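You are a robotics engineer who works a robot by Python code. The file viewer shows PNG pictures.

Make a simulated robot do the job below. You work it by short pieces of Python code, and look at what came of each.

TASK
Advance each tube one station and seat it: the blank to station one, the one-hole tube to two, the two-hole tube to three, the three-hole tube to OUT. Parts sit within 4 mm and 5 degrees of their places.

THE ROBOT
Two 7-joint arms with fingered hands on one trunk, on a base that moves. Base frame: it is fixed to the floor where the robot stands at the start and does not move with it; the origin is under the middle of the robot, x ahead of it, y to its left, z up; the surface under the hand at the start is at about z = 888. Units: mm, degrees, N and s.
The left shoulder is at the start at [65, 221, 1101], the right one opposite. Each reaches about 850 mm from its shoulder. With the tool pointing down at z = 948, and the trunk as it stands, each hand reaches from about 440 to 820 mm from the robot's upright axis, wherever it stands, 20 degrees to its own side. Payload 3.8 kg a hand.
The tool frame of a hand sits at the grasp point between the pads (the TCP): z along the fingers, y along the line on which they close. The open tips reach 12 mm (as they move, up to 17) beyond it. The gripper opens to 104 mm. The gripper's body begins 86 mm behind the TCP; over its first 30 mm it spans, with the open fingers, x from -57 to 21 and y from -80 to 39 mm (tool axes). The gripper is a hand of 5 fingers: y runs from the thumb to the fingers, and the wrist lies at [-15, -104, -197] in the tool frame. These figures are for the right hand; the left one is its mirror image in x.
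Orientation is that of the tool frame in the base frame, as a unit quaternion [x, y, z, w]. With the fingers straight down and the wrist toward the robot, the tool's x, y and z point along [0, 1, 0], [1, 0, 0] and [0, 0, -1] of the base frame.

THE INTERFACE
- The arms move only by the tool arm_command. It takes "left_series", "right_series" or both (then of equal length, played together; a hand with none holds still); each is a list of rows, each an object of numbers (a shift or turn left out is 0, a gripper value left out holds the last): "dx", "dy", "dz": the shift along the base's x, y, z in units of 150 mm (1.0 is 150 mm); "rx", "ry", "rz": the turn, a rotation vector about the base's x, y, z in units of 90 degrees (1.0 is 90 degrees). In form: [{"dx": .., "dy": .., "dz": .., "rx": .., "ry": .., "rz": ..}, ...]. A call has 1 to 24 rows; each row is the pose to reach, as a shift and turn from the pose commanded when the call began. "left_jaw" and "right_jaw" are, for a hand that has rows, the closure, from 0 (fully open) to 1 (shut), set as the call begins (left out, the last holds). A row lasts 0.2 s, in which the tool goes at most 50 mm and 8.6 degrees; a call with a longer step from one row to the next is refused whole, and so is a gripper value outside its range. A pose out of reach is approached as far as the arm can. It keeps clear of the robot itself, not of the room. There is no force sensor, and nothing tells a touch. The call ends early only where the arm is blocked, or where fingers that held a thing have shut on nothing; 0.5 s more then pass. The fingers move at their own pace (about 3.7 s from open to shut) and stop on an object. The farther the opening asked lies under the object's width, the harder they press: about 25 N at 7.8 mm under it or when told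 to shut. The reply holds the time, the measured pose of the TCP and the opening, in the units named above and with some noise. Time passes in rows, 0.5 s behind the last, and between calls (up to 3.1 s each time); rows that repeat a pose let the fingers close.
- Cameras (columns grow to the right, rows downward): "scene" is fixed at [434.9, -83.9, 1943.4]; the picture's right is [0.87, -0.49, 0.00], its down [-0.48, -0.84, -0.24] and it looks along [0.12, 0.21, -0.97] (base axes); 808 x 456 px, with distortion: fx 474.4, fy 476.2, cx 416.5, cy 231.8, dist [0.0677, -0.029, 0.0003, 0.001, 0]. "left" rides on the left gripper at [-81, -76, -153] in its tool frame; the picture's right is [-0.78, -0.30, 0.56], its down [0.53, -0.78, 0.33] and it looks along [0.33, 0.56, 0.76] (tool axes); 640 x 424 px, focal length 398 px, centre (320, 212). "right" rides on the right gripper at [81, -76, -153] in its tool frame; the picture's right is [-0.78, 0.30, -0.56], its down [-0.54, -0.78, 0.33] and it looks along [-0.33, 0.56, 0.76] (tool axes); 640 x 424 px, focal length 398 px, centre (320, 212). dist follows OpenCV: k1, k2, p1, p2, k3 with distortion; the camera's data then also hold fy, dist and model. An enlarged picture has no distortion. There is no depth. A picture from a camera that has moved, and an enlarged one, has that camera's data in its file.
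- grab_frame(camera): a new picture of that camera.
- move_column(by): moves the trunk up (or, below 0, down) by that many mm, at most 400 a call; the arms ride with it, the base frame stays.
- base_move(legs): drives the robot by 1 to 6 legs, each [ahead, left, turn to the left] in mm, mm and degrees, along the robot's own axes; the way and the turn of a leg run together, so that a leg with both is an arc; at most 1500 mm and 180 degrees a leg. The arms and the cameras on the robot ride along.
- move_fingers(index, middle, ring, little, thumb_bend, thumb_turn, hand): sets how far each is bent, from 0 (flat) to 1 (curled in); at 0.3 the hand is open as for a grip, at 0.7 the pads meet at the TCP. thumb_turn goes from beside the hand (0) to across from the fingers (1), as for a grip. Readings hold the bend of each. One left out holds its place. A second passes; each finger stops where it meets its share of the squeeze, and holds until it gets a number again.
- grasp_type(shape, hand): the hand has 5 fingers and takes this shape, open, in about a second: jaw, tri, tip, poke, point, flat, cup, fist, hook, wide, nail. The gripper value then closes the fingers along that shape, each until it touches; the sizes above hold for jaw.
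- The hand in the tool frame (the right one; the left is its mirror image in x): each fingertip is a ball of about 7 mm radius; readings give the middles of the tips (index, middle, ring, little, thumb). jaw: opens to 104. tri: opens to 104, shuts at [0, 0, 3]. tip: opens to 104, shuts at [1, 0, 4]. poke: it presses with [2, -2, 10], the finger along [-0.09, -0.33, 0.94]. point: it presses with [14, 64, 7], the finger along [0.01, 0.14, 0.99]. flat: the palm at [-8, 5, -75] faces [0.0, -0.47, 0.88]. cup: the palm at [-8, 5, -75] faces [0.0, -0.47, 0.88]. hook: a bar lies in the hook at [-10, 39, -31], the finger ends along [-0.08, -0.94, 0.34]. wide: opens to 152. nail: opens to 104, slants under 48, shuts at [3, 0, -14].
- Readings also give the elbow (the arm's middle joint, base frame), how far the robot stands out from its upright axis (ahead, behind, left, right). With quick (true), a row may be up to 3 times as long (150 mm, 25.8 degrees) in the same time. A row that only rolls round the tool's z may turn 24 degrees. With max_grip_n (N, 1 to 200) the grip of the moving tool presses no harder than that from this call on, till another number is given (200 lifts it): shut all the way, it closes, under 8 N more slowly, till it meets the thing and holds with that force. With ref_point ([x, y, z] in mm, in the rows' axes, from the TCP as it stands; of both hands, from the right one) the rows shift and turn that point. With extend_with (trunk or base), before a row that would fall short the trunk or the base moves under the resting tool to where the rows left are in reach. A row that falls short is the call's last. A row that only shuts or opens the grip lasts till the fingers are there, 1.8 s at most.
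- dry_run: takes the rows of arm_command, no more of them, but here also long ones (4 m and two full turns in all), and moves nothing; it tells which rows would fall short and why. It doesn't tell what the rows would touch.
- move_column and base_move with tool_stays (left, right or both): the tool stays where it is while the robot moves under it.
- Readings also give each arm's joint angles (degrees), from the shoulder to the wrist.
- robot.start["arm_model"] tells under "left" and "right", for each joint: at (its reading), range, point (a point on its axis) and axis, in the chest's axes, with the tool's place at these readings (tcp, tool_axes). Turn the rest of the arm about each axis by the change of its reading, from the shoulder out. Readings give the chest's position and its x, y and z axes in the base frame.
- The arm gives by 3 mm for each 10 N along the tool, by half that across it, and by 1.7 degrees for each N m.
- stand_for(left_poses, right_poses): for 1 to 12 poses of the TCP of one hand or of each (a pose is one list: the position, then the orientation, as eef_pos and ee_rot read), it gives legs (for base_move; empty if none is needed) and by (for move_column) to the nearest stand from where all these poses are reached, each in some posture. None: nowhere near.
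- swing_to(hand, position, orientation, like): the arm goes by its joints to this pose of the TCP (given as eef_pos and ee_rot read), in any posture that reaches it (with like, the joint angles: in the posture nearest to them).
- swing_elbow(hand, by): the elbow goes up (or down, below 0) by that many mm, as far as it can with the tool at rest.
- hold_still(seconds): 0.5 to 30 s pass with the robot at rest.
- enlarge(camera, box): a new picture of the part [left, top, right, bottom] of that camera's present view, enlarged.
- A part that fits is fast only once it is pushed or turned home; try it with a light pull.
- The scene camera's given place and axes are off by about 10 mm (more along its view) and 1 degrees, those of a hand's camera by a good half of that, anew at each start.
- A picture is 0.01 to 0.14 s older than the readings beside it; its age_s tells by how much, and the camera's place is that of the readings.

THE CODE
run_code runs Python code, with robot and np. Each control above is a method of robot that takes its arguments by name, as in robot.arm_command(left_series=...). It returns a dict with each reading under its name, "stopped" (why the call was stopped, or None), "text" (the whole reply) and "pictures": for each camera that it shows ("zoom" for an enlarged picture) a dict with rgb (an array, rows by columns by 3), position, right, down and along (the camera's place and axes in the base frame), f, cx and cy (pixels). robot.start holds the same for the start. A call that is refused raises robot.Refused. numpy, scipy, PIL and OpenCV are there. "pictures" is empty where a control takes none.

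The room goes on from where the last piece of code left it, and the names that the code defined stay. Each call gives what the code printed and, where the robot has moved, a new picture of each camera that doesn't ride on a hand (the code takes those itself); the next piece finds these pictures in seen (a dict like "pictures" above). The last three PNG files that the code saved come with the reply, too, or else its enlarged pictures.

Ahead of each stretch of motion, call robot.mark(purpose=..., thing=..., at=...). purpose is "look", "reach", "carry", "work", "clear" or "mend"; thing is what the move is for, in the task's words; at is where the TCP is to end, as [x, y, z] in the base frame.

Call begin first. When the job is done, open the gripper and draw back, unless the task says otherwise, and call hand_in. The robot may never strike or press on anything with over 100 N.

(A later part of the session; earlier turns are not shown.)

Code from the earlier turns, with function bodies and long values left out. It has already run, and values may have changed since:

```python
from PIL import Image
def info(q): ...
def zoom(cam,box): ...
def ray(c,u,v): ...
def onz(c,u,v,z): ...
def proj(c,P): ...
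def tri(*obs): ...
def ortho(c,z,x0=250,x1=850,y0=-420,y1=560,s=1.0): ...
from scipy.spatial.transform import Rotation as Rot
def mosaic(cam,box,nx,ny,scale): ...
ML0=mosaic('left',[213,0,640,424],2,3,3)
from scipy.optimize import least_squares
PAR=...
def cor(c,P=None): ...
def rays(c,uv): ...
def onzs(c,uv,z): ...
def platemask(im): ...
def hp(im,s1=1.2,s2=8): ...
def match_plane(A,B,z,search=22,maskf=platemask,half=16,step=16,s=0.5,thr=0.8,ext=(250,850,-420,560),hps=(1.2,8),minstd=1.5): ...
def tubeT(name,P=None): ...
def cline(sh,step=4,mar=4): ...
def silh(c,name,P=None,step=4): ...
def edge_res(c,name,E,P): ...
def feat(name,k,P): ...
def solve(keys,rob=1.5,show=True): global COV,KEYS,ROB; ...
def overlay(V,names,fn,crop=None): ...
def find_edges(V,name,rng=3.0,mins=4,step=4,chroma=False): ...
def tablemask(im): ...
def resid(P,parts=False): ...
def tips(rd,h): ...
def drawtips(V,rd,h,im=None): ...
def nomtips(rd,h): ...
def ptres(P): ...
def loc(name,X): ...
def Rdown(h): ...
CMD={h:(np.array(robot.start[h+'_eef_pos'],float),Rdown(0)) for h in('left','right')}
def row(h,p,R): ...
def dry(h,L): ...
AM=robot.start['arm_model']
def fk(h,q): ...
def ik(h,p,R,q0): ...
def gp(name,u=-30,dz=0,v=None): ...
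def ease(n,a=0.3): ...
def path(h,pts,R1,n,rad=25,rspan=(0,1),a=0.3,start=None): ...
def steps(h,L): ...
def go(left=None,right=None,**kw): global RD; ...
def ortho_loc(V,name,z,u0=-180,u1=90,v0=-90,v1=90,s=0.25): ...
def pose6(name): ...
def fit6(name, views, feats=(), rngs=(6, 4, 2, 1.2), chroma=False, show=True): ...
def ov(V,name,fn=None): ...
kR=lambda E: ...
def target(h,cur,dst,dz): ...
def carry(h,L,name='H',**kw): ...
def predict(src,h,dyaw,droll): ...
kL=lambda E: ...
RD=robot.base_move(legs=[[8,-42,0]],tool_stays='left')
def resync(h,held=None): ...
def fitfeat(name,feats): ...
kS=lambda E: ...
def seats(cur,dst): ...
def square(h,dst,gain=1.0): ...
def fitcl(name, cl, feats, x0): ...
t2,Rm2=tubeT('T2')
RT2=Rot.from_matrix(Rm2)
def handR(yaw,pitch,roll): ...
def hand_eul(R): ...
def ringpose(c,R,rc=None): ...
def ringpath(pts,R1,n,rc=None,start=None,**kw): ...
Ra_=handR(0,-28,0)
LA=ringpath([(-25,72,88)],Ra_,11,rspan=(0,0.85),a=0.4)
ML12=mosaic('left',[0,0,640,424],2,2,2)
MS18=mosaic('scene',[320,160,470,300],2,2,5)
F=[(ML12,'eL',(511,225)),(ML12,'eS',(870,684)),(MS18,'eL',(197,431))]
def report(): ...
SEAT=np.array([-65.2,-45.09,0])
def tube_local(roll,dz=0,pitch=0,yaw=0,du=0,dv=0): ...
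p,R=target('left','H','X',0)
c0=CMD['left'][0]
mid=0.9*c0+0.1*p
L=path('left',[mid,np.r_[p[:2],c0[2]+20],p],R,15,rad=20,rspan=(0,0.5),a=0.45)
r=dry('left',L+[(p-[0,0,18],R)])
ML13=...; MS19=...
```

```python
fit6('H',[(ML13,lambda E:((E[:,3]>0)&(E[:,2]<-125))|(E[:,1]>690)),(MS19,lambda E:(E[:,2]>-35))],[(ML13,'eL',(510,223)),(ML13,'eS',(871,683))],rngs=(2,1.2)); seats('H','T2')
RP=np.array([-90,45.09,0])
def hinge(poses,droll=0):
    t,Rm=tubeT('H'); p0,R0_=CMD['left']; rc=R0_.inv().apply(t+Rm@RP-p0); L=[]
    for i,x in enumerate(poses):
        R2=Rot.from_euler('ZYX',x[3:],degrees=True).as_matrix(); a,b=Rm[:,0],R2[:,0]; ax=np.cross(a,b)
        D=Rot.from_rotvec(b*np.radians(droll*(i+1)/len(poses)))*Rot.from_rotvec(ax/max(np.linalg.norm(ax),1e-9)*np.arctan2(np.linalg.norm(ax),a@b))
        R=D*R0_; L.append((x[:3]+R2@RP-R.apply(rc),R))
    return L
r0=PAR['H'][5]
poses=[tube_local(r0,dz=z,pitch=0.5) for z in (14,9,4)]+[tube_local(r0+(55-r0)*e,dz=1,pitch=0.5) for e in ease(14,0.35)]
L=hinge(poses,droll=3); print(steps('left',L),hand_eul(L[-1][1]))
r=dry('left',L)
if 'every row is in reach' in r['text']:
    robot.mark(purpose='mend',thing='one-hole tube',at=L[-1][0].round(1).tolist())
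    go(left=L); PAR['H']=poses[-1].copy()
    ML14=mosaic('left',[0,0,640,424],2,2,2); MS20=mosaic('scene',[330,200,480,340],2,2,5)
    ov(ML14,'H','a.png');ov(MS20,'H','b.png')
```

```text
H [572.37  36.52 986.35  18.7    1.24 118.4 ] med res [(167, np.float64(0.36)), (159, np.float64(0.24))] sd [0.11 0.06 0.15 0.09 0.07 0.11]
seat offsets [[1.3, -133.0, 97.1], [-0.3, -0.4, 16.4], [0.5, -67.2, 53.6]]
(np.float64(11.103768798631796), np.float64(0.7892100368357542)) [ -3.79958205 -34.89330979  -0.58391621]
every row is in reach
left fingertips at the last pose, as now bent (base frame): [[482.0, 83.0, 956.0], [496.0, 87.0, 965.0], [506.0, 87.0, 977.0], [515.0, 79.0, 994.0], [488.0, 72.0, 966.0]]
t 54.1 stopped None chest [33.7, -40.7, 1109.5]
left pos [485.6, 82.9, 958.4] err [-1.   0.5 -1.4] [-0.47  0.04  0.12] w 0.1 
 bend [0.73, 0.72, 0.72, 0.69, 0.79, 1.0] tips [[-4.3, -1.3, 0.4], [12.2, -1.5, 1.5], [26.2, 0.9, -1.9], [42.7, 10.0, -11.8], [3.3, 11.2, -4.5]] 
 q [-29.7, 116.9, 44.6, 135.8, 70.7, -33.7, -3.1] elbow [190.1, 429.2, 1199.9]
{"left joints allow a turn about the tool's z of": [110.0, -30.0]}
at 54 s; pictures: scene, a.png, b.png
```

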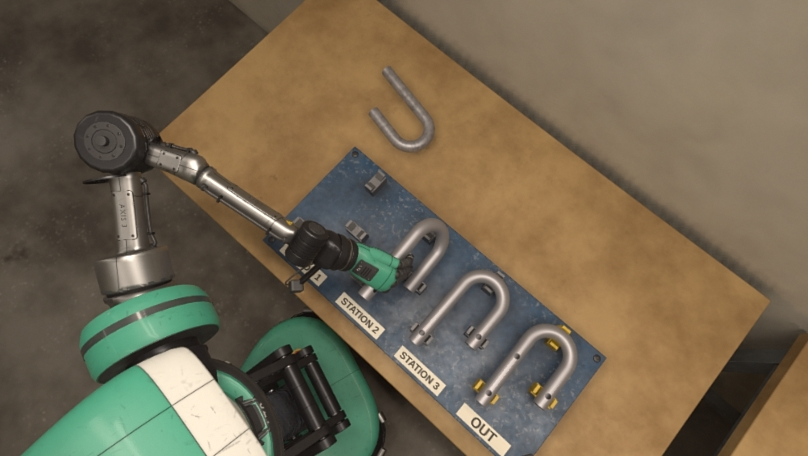

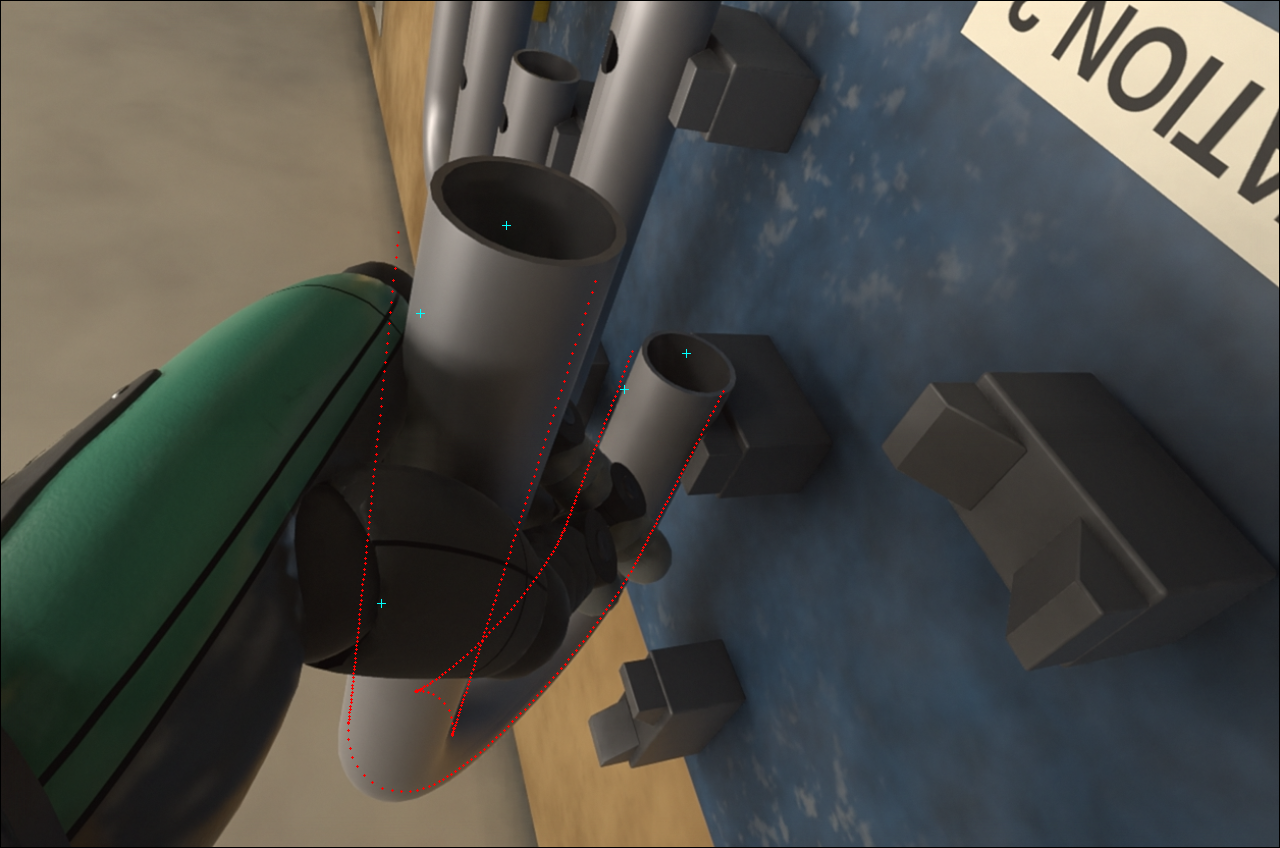

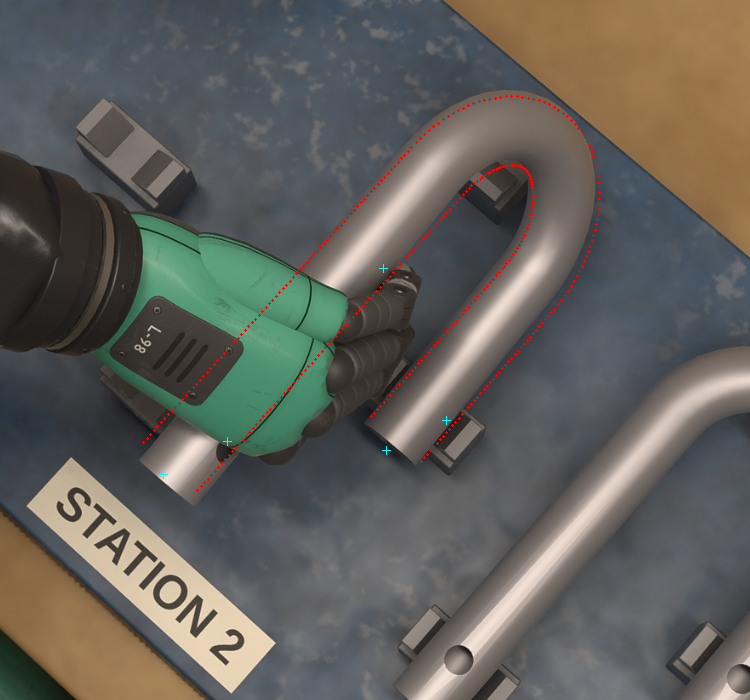

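```python
kH=lambda E:((E[:,3]>0)&(E[:,2]<-130))|(E[:,1]>700)|((E[:,3]<0)&(E[:,2]<-55))
fit6('H',[(ML14,kH),(MS20,lambda E:(E[:,2]>-35)|(E[:,3]<0))],[(ML14,'eL',(527,209)),(ML14,'eS',(688,363))],rngs=(3,2,1.2)); seats('H','T2')
ax=np.array([45.09,0,0])-SEAT; ax/=np.linalg.norm(ax)
ye,pe,re=Rot.from_rotvec(ax*np.radians(11.5)).as_euler('ZYX',degrees=True); print(ye,pe,re)
t_,Rm_=tubeT('H'); e0=(RT2.inv()*Rot.from_matrix(Rm_)).as_euler('ZYX',degrees=True); s0=loc('T2',t_+Rm_@SEAT)[0]-SEAT
poses=[tube_local(e0[2]+(re-e0[2])*e,dz=s0[2]*(1-e),du=s0[0]*(1-e),dv=s0[1]*(1-e),pitch=e0[1]+(pe-e0[1])*e,yaw=e0[0]+(ye-e0[0])*e) for e in ease(11,0.4)]
L=hinge(poses); print(steps('left',L),hand_eul(L[-1][1]))
OPEN=np.array([[-5.8,36,4.2],[10.5,34.7,4],[28.5,34,-.2],[42,37.8,-13.6],[0,-36,2.8],[-8,15,5.2]])
print(loc('T2',L[-1][0]+L[-1][1].apply(np.vstack([RD['left_fingertips'],OPEN]))).round(1))
low=loc('T2',L[-1][0]+L[-1][1].apply(OPEN))[:,2].min()-7; print('lowest',low,'plate',PAR['zp']-PAR['zs'])
r=dry('left',L)
if 'every row is in reach' in r['text'] and low>-43:
    robot.mark(purpose='mend',thing='one-hole tube',at=L[-1][0].round(1).tolist())
    go(left=L); PAR['H']=poses[-1].copy()
    ML15=mosaic('left',[0,0,640,424],2,2,2); MS21=mosaic('scene',[330,200,480,340],2,2,5)
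    fit6('H',[(ML15,kH),(MS21,lambda E:(E[:,2]>-35)|(E[:,3]<0))],rngs=(4,3,2,1.2)); seats('H','T2')
    ov(ML15,'H','a.png');ov(MS21,'H','b.png')
```

```text
H [556.22  84.47 971.47  20.49  -1.78  55.89] med res [(103, np.float64(0.14)), (212, np.float64(0.12))] sd [0.08 0.05 0.08 0.06 0.04 0.06]
seat offsets [[-1.0, -40.0, 72.8], [2.6, 1.6, 0.5], [0.7, -15.2, 41.1]]
0.40406177372420077 4.326860343234965 10.665134334859003
(np.float64(10.689933112352946), np.float64(0.9422020981989675)) [ -4.62624907 -28.81689566  -1.26736835]
[[-72.6  42.2 -32.6]
 [-57.7  41.1 -25.6]
 [-47.3  38.  -15.8]
 [-38.5  28.3   1. ]
 [-69.5  29.5 -24.4]
 [-75.5   4.9 -35.9]
 [-61.3   5.1 -27.9]
 [-47.5   4.7 -15.6]
 [-42.5   0.8   2.8]
 [-64.6  76.3 -33.3]
 [-75.1  25.9 -38.3]]
lowest -45.25087506902389 plate [-44.20272612]
every row is in reach
left fingertips at the last pose, as now bent (base frame): [[467.0, 116.0, 898.0], [482.0, 120.0, 905.0], [493.0, 121.0, 916.0], [503.0, 113.0, 932.0], [473.0, 106.0, 907.0]]
at 54 s; pictures: scene
```

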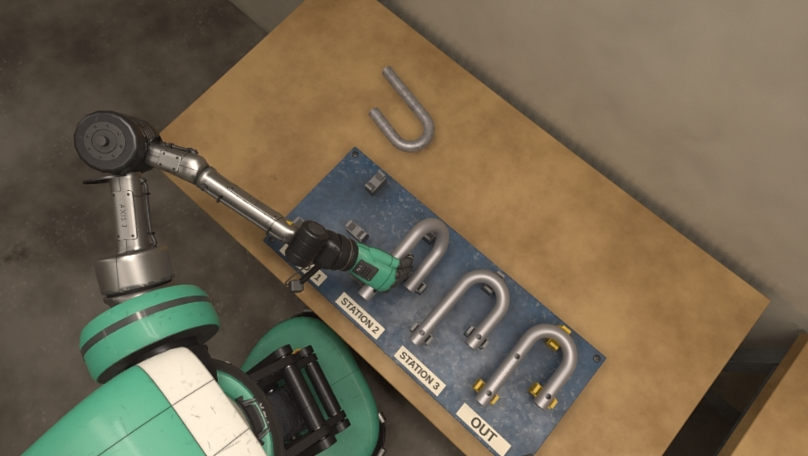

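```python
ye,pe,re=Rot.from_rotvec(ax*np.radians(14)).as_euler('ZYX',degrees=True); print(ye,pe,re)
poses=[tube_local(e0[2]+(re-e0[2])*e,dz=s0[2]*(1-e),du=s0[0]*(1-e),dv=s0[1]*(1-e),pitch=e0[1]+(pe-0.8-e0[1])*e,yaw=e0[0]+(ye+0.4-e0[0])*e) for e in ease(11,0.4)]
L=hinge(poses); print(steps('left',L),hand_eul(L[-1][1]))
low=loc('T2',L[-1][0]+L[-1][1].apply(OPEN))[:,2].min()-7; print('lowest',low)
r=dry('left',L)
if 'every row is in reach' in r['text'] and low>-43:
    robot.mark(purpose='mend',thing='one-hole tube',at=L[-1][0].round(1).tolist())
    go(left=L); PAR['H']=poses[-1].copy()
    ML15=mosaic('left',[0,0,640,424],2,2,2); MS21=mosaic('scene',[330,200,480,340],2,2,5)
    fit6('H',[(ML15,kH),(MS21,lambda E:(E[:,2]>-35)|(E[:,3]<0))],rngs=(4,3,2,1.2)); seats('H','T2')
    ov(ML15,'H','a.png');ov(MS21,'H','b.png')
```

```text
0.5986833233749299 5.252770286679007 12.995516385966884
(np.float64(10.135611943519885), np.float64(0.9481972332728013)) [ -4.03339699 -28.69036949  -1.26569407]
lowest -41.65518027177666
every row is in reach
left fingertips at the last pose, as now bent (base frame): [[466.0, 115.0, 902.0], [481.0, 119.0, 909.0], [493.0, 120.0, 920.0], [503.0, 113.0, 936.0], [473.0, 105.0, 911.0]]
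t 56.6 stopped None chest [34.0, -40.9, 1109.6]
left pos [470.9, 115.8, 906.3] err [-0.3  1.   1.1] [-0.11 -0.23 -0.11] w 0.1 
 bend [0.73, 0.72, 0.72, 0.7, 0.79, 1.0] tips [[-4.3, -1.3, 0.4], [12.2, -1.5, 1.5], [26.2, 0.9, -1.9], [41.6, 8.1, -12.6], [3.3, 11.2, -4.5]] 
 q [-33.0, 108.3, 38.3, 135.3, 75.6, -31.1, -16.5] elbow [164.8, 452.8, 1164.3]
{"left joints allow a turn about the tool's z of": [150.0, -30.0]}
code8:18: RuntimeWarning: invalid value encountered in sqrt
  nn=w*(r/D)+sg*n*np.sqrt(1-(r/D)**2); out.append((p+r*nn,nn,p0))
H [551.77 103.77 938.02  21.92   2.4   13.21] med res [(86, np.float64(0.14)), (212, np.float64(0.1))] sd [0.08 0.06 0.15 0.08 0.06 0.19]
seat offsets [[1.2, -5.1, 22.2], [4.8, 1.1, -1.3], [2.7, 5.6, 4.4]]
at 57 s; pictures: scene, a.png, b.png
```

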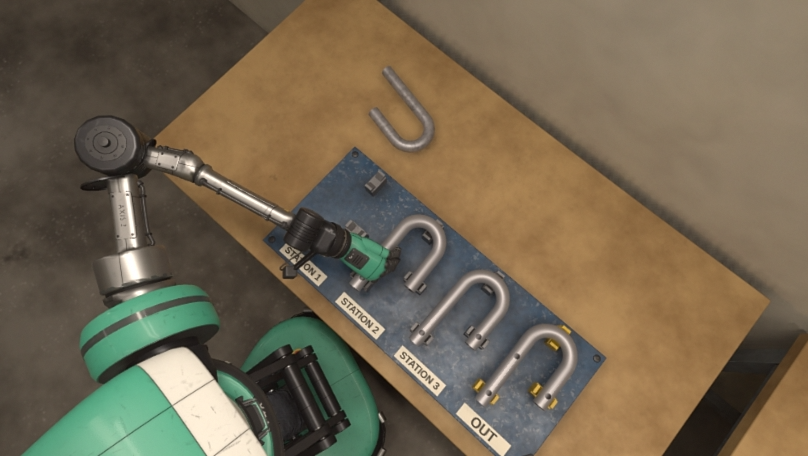

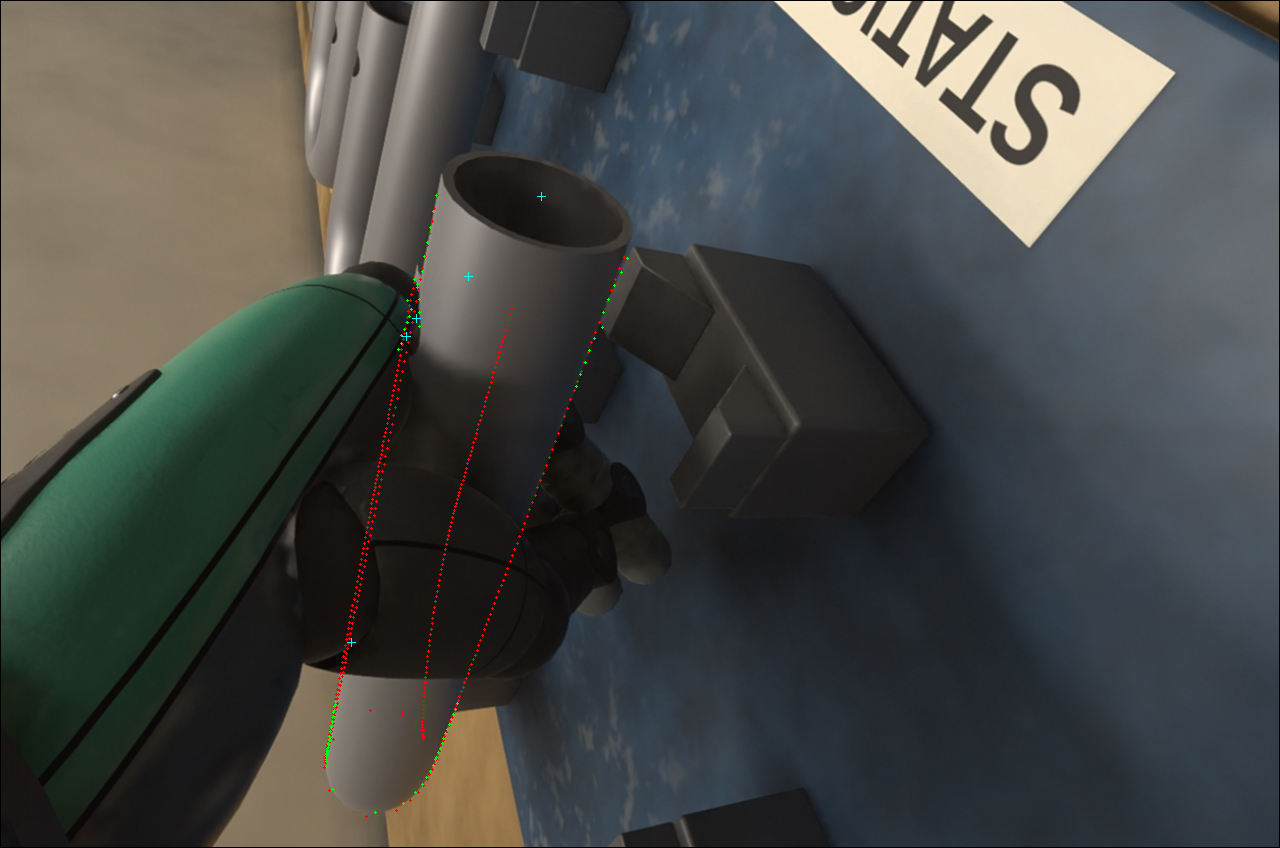

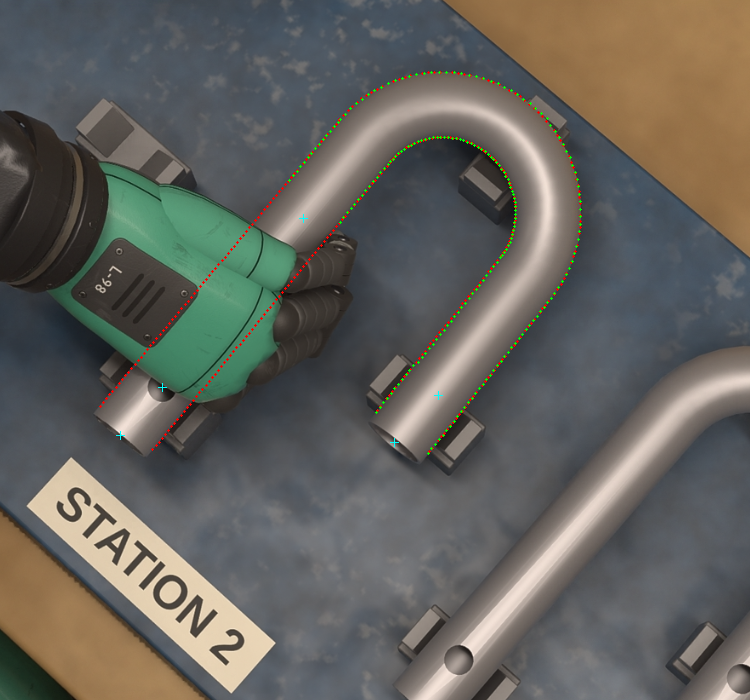

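```python
p0,R0_=CMD['left']; piv=t2+Rm2@SEAT; D=Rot.from_euler('z',-1.8,degrees=True)
p=piv+D.apply(p0-piv)+Rm2@np.array([-4.2,0,0]); R=D*R0_
L=path('left',[p],R,2,a=0.5); L=L+[L[-1]]*7
robot.mark(purpose='mend',thing='one-hole tube',at=p.round(1).tolist())
go(left=L,left_jaw=0.42)
PAR['H']=pose6('T2')
ML16=mosaic('left',[0,0,640,424],2,2,2); MS22=mosaic('scene',[330,200,480,340],2,2,5)
ov(ML16,'H','a.png');ov(MS22,'H','b.png'); print(loc('T2',tips(RD,'left')).round(1))
```

```text
t 59.1 stopped None chest [33.8, -41.0, 1109.6]
left pos [468.0, 115.5, 905.7] err [-1.8  1.1  0.5] [-0.17  0.14 -0.09] w 58.9 
 bend [0.47, 0.47, 0.47, 0.47, 0.48, 1.0] tips [[-5.2, 37.0, 4.4], [10.7, 37.2, 3.9], [26.3, 38.1, 0.2], [41.4, 38.6, -12.8], [0.0, -38.0, 2.8]] 
 q [-32.6, 108.1, 38.0, 134.9, 79.1, -30.7, -20.8] elbow [164.0, 450.3, 1163.2]
{"left joints allow a turn about the tool's z of": [150.0, -30.0]}
[[-79.4   4.9 -31.6]
 [-65.7   3.3 -23.5]
 [-54.    1.3 -12.8]
 [-47.    0.4   5.8]
 [-67.1  79.  -29.3]]
at 59 s; pictures: scene, a.png, b.png
```

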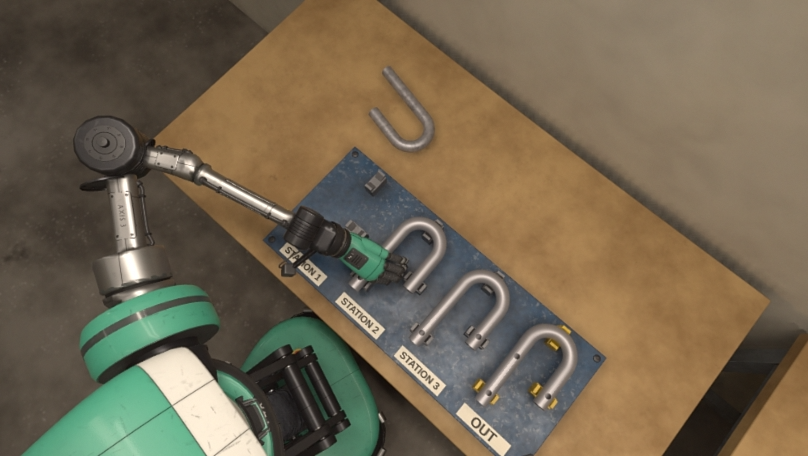

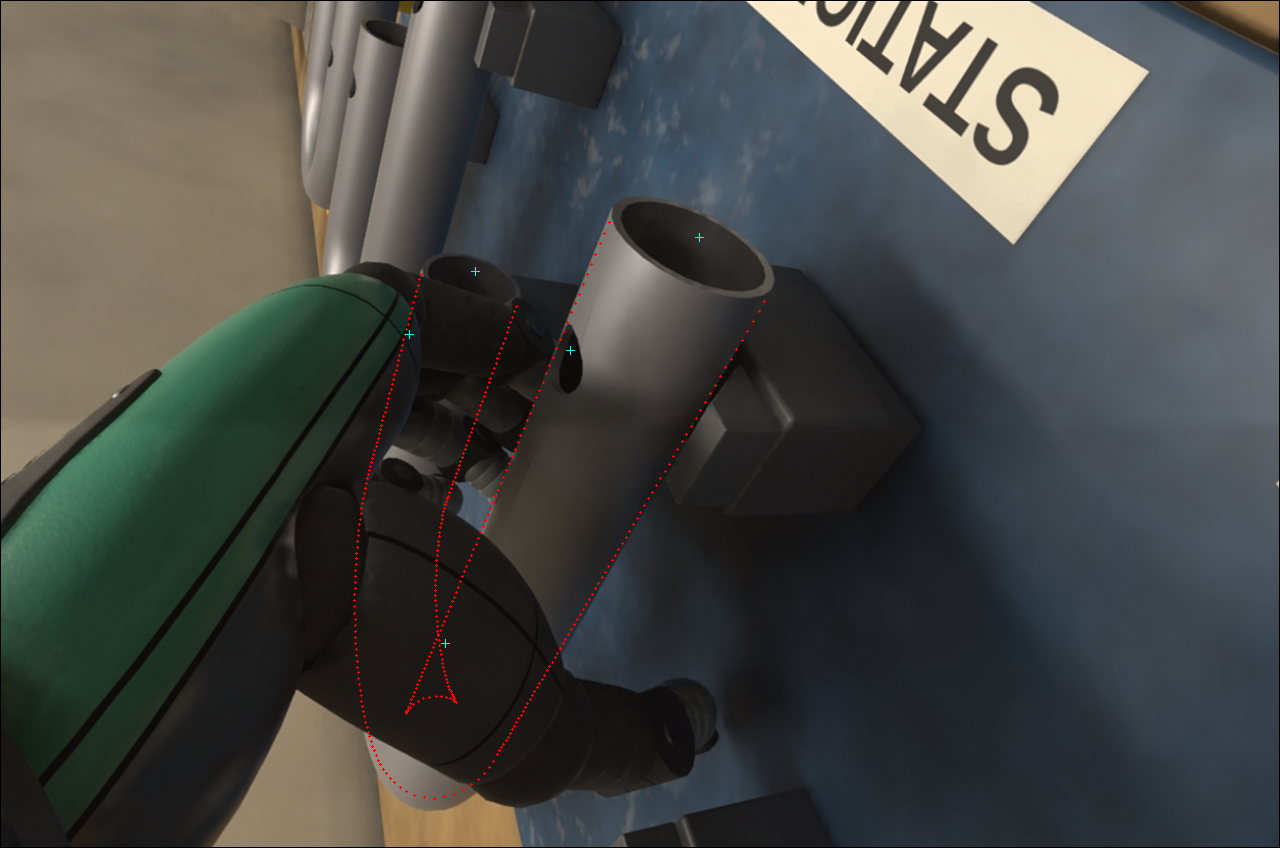

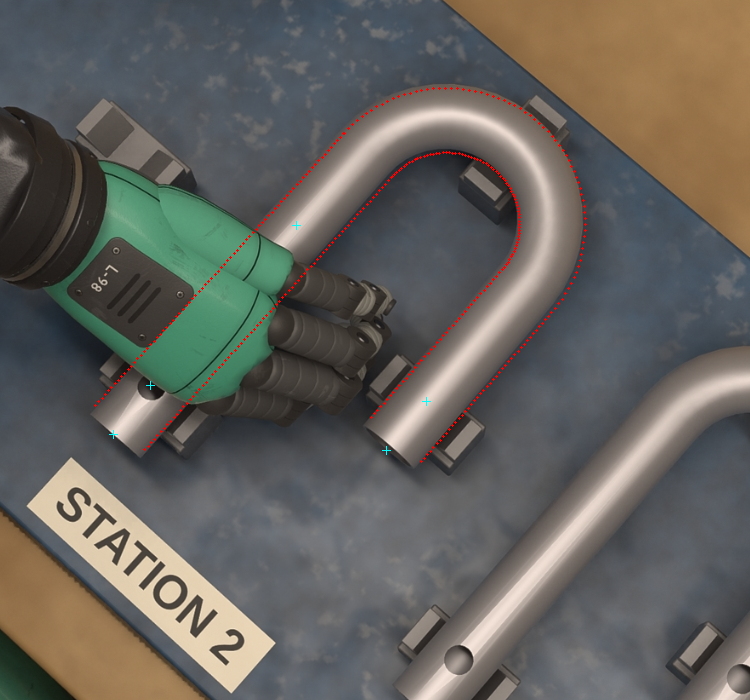

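```python
fit6('H',[(ML16,lambda E:(E[:,3]>0)&(E[:,2]<-95)),(MS22,lambda E:(E[:,2]>-35)|(E[:,3]<0))],rngs=(3,2,1.2)); seats('H','T2'); print(pose6('T2'))
MSB=mosaic('scene',[350,50,460,170],1,2,5); ov(MSB,'B','b.png')
GB=gp('B',-32,1.5); HB=PAR['B'][2]+90; print(GB,HB)
c0=CMD['left'][0]
LB=path('left',[c0+[0,0,108],np.r_[GB[:2],985],GB+[0,0,45]],Rdown(HB),21,rad=45,rspan=(0.12,0.95),a=0.25); print(steps('left',LB))
r=dry('left',LB+[(GB,Rdown(HB))])
GE=gp('T1',-32,1.5); HE=PAR['T1'][2]+90
for dy,dr in ((0,0),(-4,-3),(3,-6)):
    RE=RT2*Rot.from_euler('ZYX',[dy,0,dr],degrees=True)*RT2.inv()*Rdown(HE)
    LC=path('left',[np.r_[GB[:2],985],np.r_[GE[:2],985],GE+[0,0,20]],RE,12,rad=35,rspan=(0.12,0.9),a=0.25,start=(GB,Rdown(HB)))
    r=dry('left',LB[2::2]+[(GB,Rdown(HB))]+LC+[(GE-[0,0,3],RE)])
```

```text
H [550.6  102.13 930.11  19.86   0.38   1.05] med res [(48, np.float64(0.23)), (212, np.float64(0.11))] sd [0.22 0.2  1.05 0.13 0.31 0.85]
seat offsets [[0.4, -0.2, 0.1], [1.9, 1.0, -2.0], [1.1, 2.9, -1.9]]
[550.22447824  99.78100266 931.73749867  18.89345516   0.           0.        ]
[720.64949298 403.90855958 874.60647133] 6.812470147336597
(np.float64(33.23845856375175), np.float64(6.729637789154775))
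every row is in reach
left fingertips at the last pose, as now bent (base frame): [[757.0, 403.0, 870.0], [755.0, 420.0, 870.0], [754.0, 436.0, 874.0], [753.0, 451.0, 886.0], [682.0, 400.0, 871.0]]
every row is in reach
left fingertips at the last pose, as now bent (base frame): [[443.0, 331.0, 926.0], [427.0, 325.0, 926.0], [412.0, 321.0, 930.0], [397.0, 317.0, 942.0], [462.0, 258.0, 927.0]]
every row is in reach
left fingertips at the last pose, as now bent (base frame): [[446.0, 331.0, 924.0], [430.0, 327.0, 924.0], [414.0, 324.0, 928.0], [399.0, 321.0, 940.0], [459.0, 257.0, 929.0]]
left hand would fall short: row 20, 21, 22, 23, 24 (row 20: joint 6, 7 at its end (1 is at the shoulder); short by 8.0 mm and 64.0 degrees; another posture of the arm reaches the last pose; with extend_with the robot looks for a place from which the rows are in reach)
left fingertips at the last pose, as now bent (base frame): [[442.0, 330.0, 922.0], [426.0, 324.0, 922.0], [410.0, 319.0, 926.0], [396.0, 315.0, 938.0], [464.0, 258.0, 931.0]]
at 59 s; pictures: scene, b.png
```

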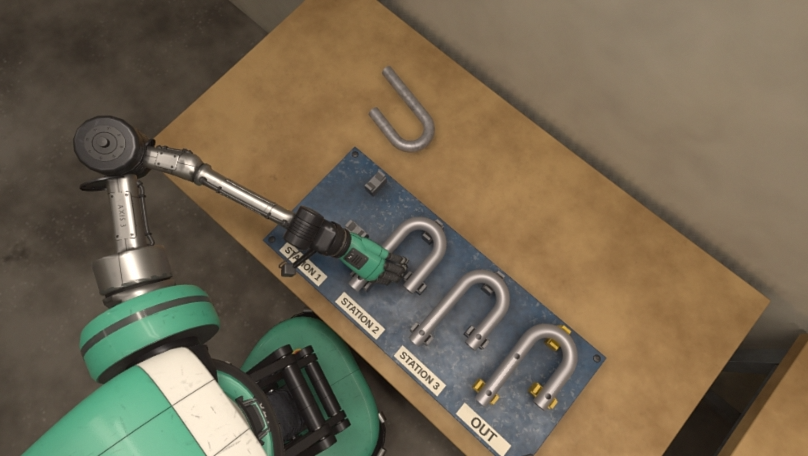

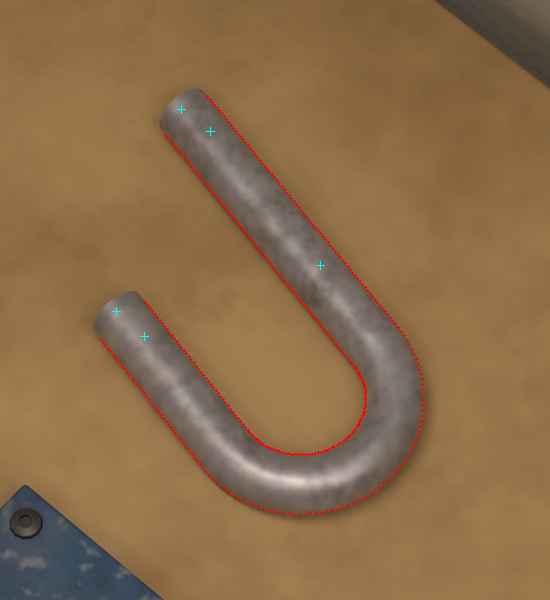

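```python
from scipy.optimize import minimize
lo,hi=np.array(AM['left']['range']).T
def margin(p,R,q0=np.array([-25,139,32,108,104,-100,150.])):
    q,e=ik('left',p,R,q0)
    def eq(x):
        a,b,_=fk('left',x[:7]); return np.r_[(a-p)/5,(Rot.from_matrix(b)*R.inv()).as_rotvec(degrees=True)]
    s=minimize(lambda x:-x[7],np.r_[q,0],constraints=[dict(type='eq',fun=eq),dict(type='ineq',fun=lambda x:np.r_[x[:7]-lo-x[7],hi-x[:7]-x[7]])],method='SLSQP')
    return s.x.round(0)
for dy,dp,dr in ((0,0,0),(-5,0,0),(3,0,0),(0,0,-5),(0,0,5),(0,5,0),(0,-5,0),(3,0,-6)):
    RE=RT2*Rot.from_euler('ZYX',[dy,dp,dr],degrees=True)*RT2.inv()*Rdown(HE)
    print((dy,dp,dr),[margin(GE+[0,0,dz],RE).tolist() for dz in (50,0)])
```

```text
(0, 0, 0) [[-22.0, 135.0, 33.0, 110.0, 104.0, -103.0, 150.0, 12.0], [-30.0, 133.0, 35.0, 112.0, 99.0, -101.0, 154.0, 14.0]]
(-5, 0, 0) [[-21.0, 134.0, 33.0, 112.0, 102.0, -102.0, 146.0, 13.0], [-29.0, 132.0, 35.0, 114.0, 96.0, -100.0, 151.0, 15.0]]
(3, 0, 0) [[-22.0, 136.0, 33.0, 109.0, 106.0, -104.0, 152.0, 11.0], [-30.0, 133.0, 36.0, 110.0, 101.0, -101.0, 156.0, 14.0]]
(0, 0, -5) [[-19.0, 132.0, 32.0, 111.0, 105.0, -100.0, 148.0, 15.0], [-27.0, 130.0, 34.0, 113.0, 100.0, -98.0, 153.0, 17.0]]
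(0, 0, 5) [[-24.0, 138.0, 35.0, 109.0, 103.0, -106.0, 151.0, 9.0], [-32.0, 136.0, 37.0, 111.0, 98.0, -104.0, 156.0, 11.0]]
(0, 5, 0) [[-23.0, 137.0, 33.0, 106.0, 107.0, -105.0, 145.0, 10.0], [-31.0, 134.0, 36.0, 108.0, 102.0, -102.0, 150.0, 13.0]]
(0, -5, 0) [[-20.0, 134.0, 33.0, 114.0, 101.0, -102.0, 155.0, 13.0], [-26.0, 134.0, 32.0, 116.0, 98.0, -97.0, 159.0, 13.0]]
(3, 0, -6) [[-19.0, 132.0, 32.0, 110.0, 107.0, -100.0, 150.0, 15.0], [-27.0, 129.0, 34.0, 112.0, 102.0, -97.0, 154.0, 18.0]]
at 59 s; pictures: none, as the robot has not moved
```

```python
PAR['S2']=PAR['H'].copy()
robot.mark(purpose='reach',thing='blank',at=GB.round(1).tolist())
go(left=LB,left_jaw=0.48)
ML17=mosaic('left',[0,0,640,424],2,2,2); ML17['id']='vL17'; MS23=mosaic('scene',[330,200,480,340],2,2,5)
ov(ML17,'B','a.png');ov(MS23,'T2','b.png')
def fit3(name,src,V,feats=()):
    PAR[name]=PAR[src][:3].copy() if len(PAR[src])==3 else PAR[src][[0,1,3]]
    fit6(name,[(V,None)],feats,rngs=(3,2,1.2))
fit3('S2','T2',MS23); seats('S2','T2')
for dy,dp,dr in ((0,0,0),(-4,0,-3),(-9,4,-5),(-9,-4,-5),(3,0,-6)):
    RE=RT2*Rot.from_euler('ZYX',[dy,dp,dr],degrees=True)*RT2.inv()*Rdown(HE)
    LC=path('left',[np.r_[GB[:2],985],np.r_[GE[:2],985],GE+[0,0,20]],RE,22,rad=35,rspan=(0.1,0.95),a=0.2,start=(GB,Rdown(HB)))
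    r=dry('left',[(GB,Rdown(HB))]+LC+[(GE-[0,0,3],RE)])
```

```text
t 63.8 stopped None chest [33.7, -40.9, 1109.7]
left pos [720.8, 405.1, 919.7] err [0.2 1.2 0.1] [ 0.24  0.1  -0.  ] w 53.5 
 bend [0.49, 0.5, 0.49, 0.49, 0.5, 1.0] tips [[-5.9, 33.6, 4.6], [11.6, 34.2, 4.2], [27.0, 34.9, 0.0], [41.9, 36.2, -11.9], [0.7, -34.2, 3.1]] 
 q [-57.2, 136.4, 45.2, 50.2, 117.2, -42.1, 6.3] elbow [293.1, 366.1, 1165.9]
{"left joints allow a turn about the tool's z of": [20.0, -50.0]}
S2 [550.27 101.9   19.96] med res [(310, np.float64(0.11))] sd [0.06 0.05 0.04]
seat offsets [[-0.1, -0.5, 0.0], [1.6, 0.8, 0.0], [0.7, 2.8, 0.0]]
every row is in reach
left fingertips at the last pose, as now bent (base frame): [[444.0, 328.0, 926.0], [428.0, 322.0, 926.0], [413.0, 318.0, 930.0], [398.0, 314.0, 942.0], [460.0, 260.0, 927.0]]
every row is in reach
left fingertips at the last pose, as now bent (base frame): [[447.0, 328.0, 924.0], [430.0, 324.0, 924.0], [415.0, 321.0, 928.0], [400.0, 318.0, 940.0], [458.0, 260.0, 929.0]]
every row is in reach
left fingertips at the last pose, as now bent (base frame): [[449.0, 328.0, 923.0], [433.0, 325.0, 924.0], [417.0, 324.0, 929.0], [403.0, 323.0, 942.0], [455.0, 259.0, 930.0]]
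every row is in reach
left fingertips at the last pose, as now bent (base frame): [[450.0, 328.0, 924.0], [434.0, 325.0, 922.0], [417.0, 324.0, 925.0], [401.0, 323.0, 936.0], [455.0, 259.0, 930.0]]
every row is in reach
left fingertips at the last pose, as now bent (base frame): [[443.0, 327.0, 923.0], [427.0, 321.0, 922.0], [412.0, 316.0, 926.0], [397.0, 313.0, 938.0], [462.0, 261.0, 931.0]]
at 64 s; pictures: scene, a.png, b.png
```

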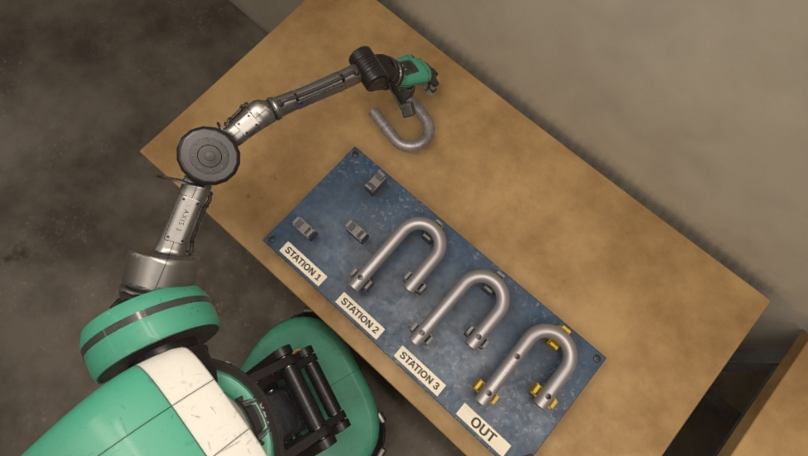

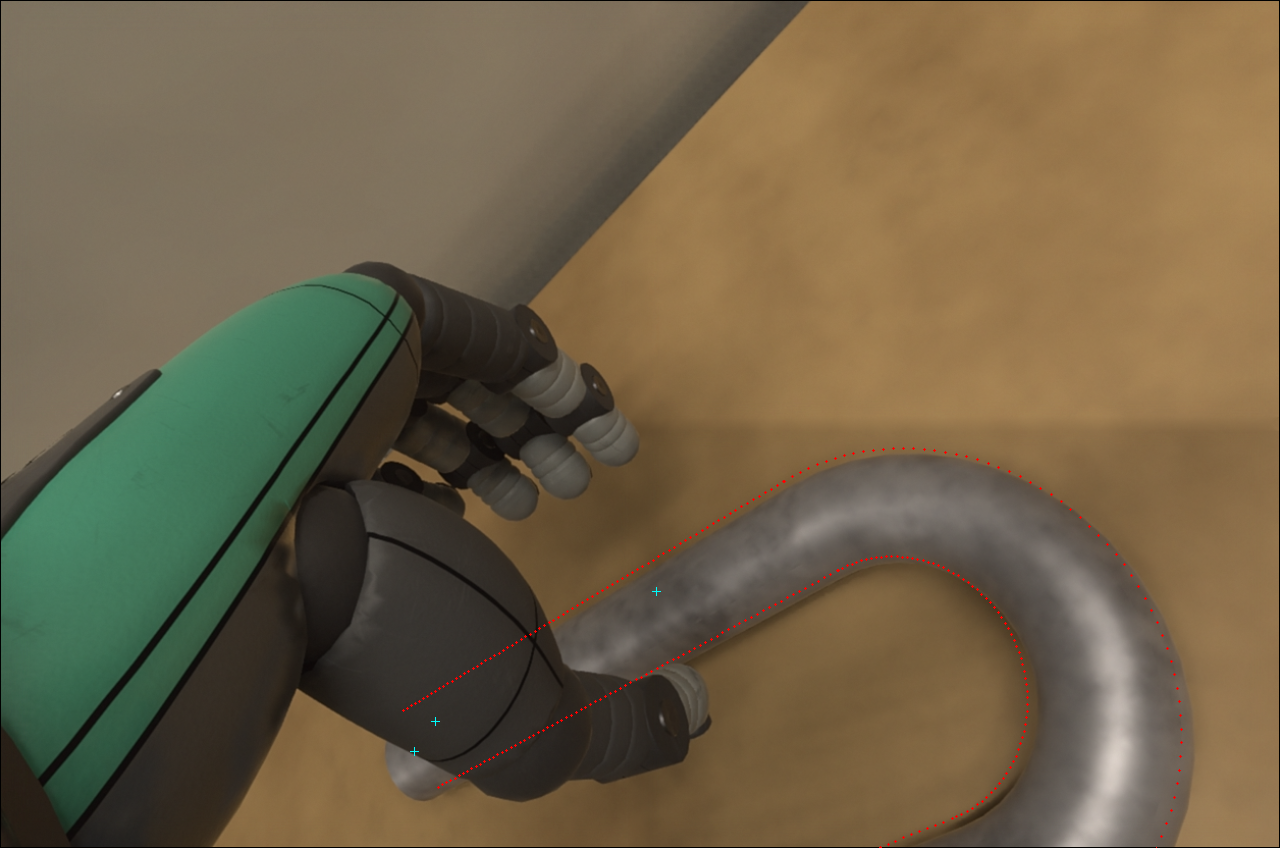

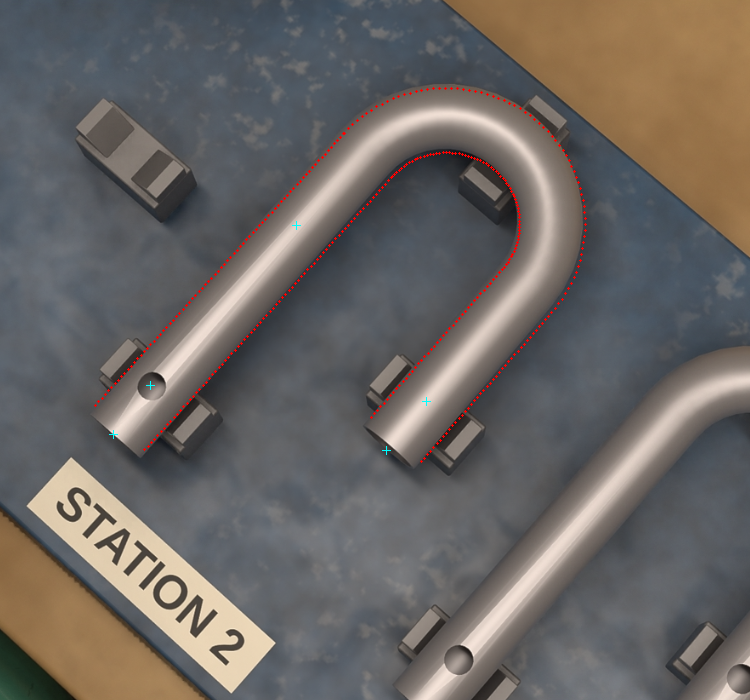

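```python
def fit4(name,views,fixz=None):
    for rng in (4,2,1.2):
        Es=[]
        for V,keep in views:
            E=find_edges(V,name,rng,mins=2,step=2.5,chroma=True); E=E[keep(E)] if keep else E; Es.append((cor(V),E)); V['E']=E
        def f(x):
            P=dict(PAR); P[name]=np.r_[x[:4],0,0]; return np.concatenate([edge_res(c,name,E,P)-x[4+i] for i,(c,E) in enumerate(Es)]+[[0 if fixz is None else 30*(x[2]-fixz)]])
        s=least_squares(f,np.r_[PAR[name][:4],np.zeros(len(Es))],loss='soft_l1',f_scale=0.3); PAR[name]=np.r_[s.x[:4],0,0]
    print(s.x.round(2),np.median(abs(s.fun)).round(2),(0.3*np.sqrt(np.diag(np.linalg.pinv(s.jac.T@s.jac)))).round(2))
kB=lambda E:(E[:,2]>-50)|(E[:,2]<-150)
print(pose6('B'))
for vs in ([(ML17,kB)],[(ML17,kB),(MSB,None)],[(ML17,kB),(MSB,None),(ML0,None)]):
    PAR['H']=pose6('B'); fit4('H',vs)
PAR['H']=pose6('B'); fit4('H',[(ML17,kB)]); ov(ML17,'H','a.png');
```

```text
[679.67345172 366.7858816  873.10647133 -83.18752985   0.           0.        ]
[677.67 365.58 872.34 -83.26  -0.04] 0.07 [0.1  0.05 0.3  0.07 0.03]
[679.51 366.26 873.91 -83.14  -0.47  -0.39] 0.09 [0.08 0.11 0.32 0.03 0.1  0.02]
[679.72 366.73 873.02 -83.16  -0.49  -0.38   0.02] 0.07 [0.04 0.03 0.05 0.02 0.1  0.02 0.02]
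[677.67 365.58 872.34 -83.26  -0.04] 0.07 [0.1  0.05 0.3  0.07 0.03]
at 64 s; pictures: a.png
```

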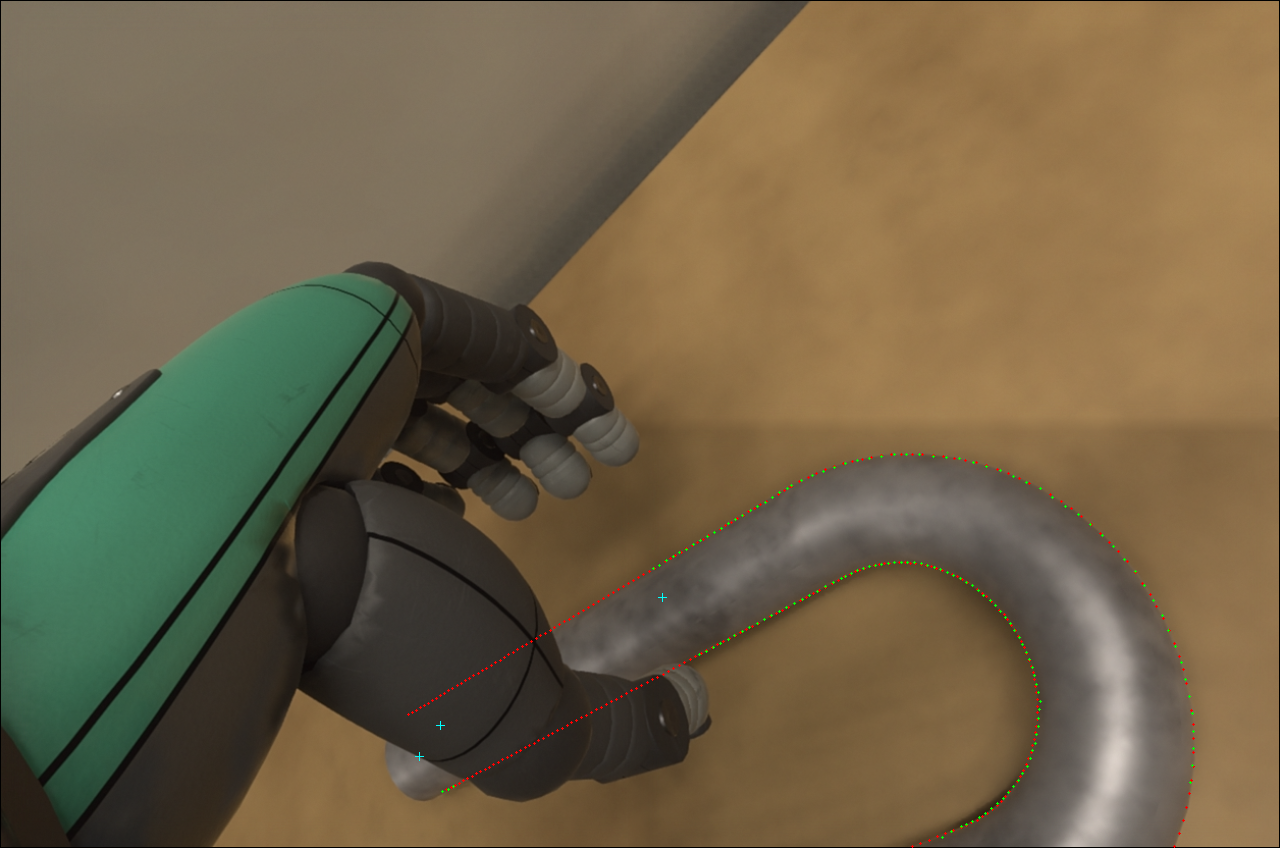

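```python
PAR['B2']=np.array([678.2,365.9,872.7,-83.2,0,0]); GB=gp('B2',-32,1.4); print(GB)
robot.mark(purpose='reach',thing='blank',at=GB.round(1).tolist())
go(left=path('left',[GB],Rdown(HB),5,a=0.4))
go(left=[CMD['left']],left_jaw=1.0)
ML18=mosaic('left',[0,0,640,424],2,2,2); MS24=mosaic('scene',[350,50,460,170],1,2,5)
PAR['H']=PAR['B2'].copy(); fit6('H',[(ML18,lambda E:(E[:,2]>-15)|(E[:,2]<-125)),(MS24,None)],rngs=(4,2,1.2),chroma=True)
ov(ML18,'H','a.png'); ov(MS24,'H','b.png'); print(loc('H',tips(RD,'left')).round(1))
```

```text
[719.18411986 403.01375886 874.1       ]
t 65.0 stopped None chest [34.0, -40.9, 1109.7]
left pos [718.5, 401.8, 872.4] err [-0.7 -1.2 -1.7] [ 0.24  0.1  -0.  ] w 53.5 
 bend [0.49, 0.5, 0.49, 0.49, 0.5, 1.0] tips [[-5.9, 33.6, 4.6], [11.6, 34.2, 4.2], [27.0, 34.9, 0.0], [41.9, 36.2, -11.9], [0.7, -34.2, 3.1]] 
 q [-61.7, 136.2, 45.0, 50.8, 116.9, -37.1, 7.1] elbow [298.1, 367.3, 1147.8]
{"left joints allow a turn about the tool's z of": [10.0, -50.0]}
t 68.0 stopped None chest [34.2, -40.6, 1109.6]
left pos [718.1, 401.3, 872.4] err [-1.1 -1.7 -1.7] [ 0.08  0.09 -0.17] w 19.2 
 bend [0.61, 0.61, 0.62, 0.67, 0.61, 1.0] tips [[-5.4, 18.1, 3.7], [10.9, 17.9, 3.5], [27.6, 18.7, -0.2], [43.1, 13.7, -13.0], [-0.8, -16.8, 3.0]] 
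 q [-61.4, 136.1, 44.8, 51.2, 116.7, -37.0, 7.3] elbow [295.5, 366.4, 1149.3]
{"left joints allow a turn about the tool's z of": [10.0, -50.0]}
H [677.32 362.15 876.91 -81.31  -0.99  -3.66] med res [(136, np.float64(0.16)), (190, np.float64(0.6))] sd [0.11 0.1  0.31 0.18 0.32 0.21]
[[-26.6  64.5  -3.7]
 [-42.9  64.8  -3.1]
 [-59.5  66.    1. ]
 [-74.9  60.7  13.7]
 [-32.5  29.8  -5. ]]
at 68 s; pictures: scene, a.png, b.png
```

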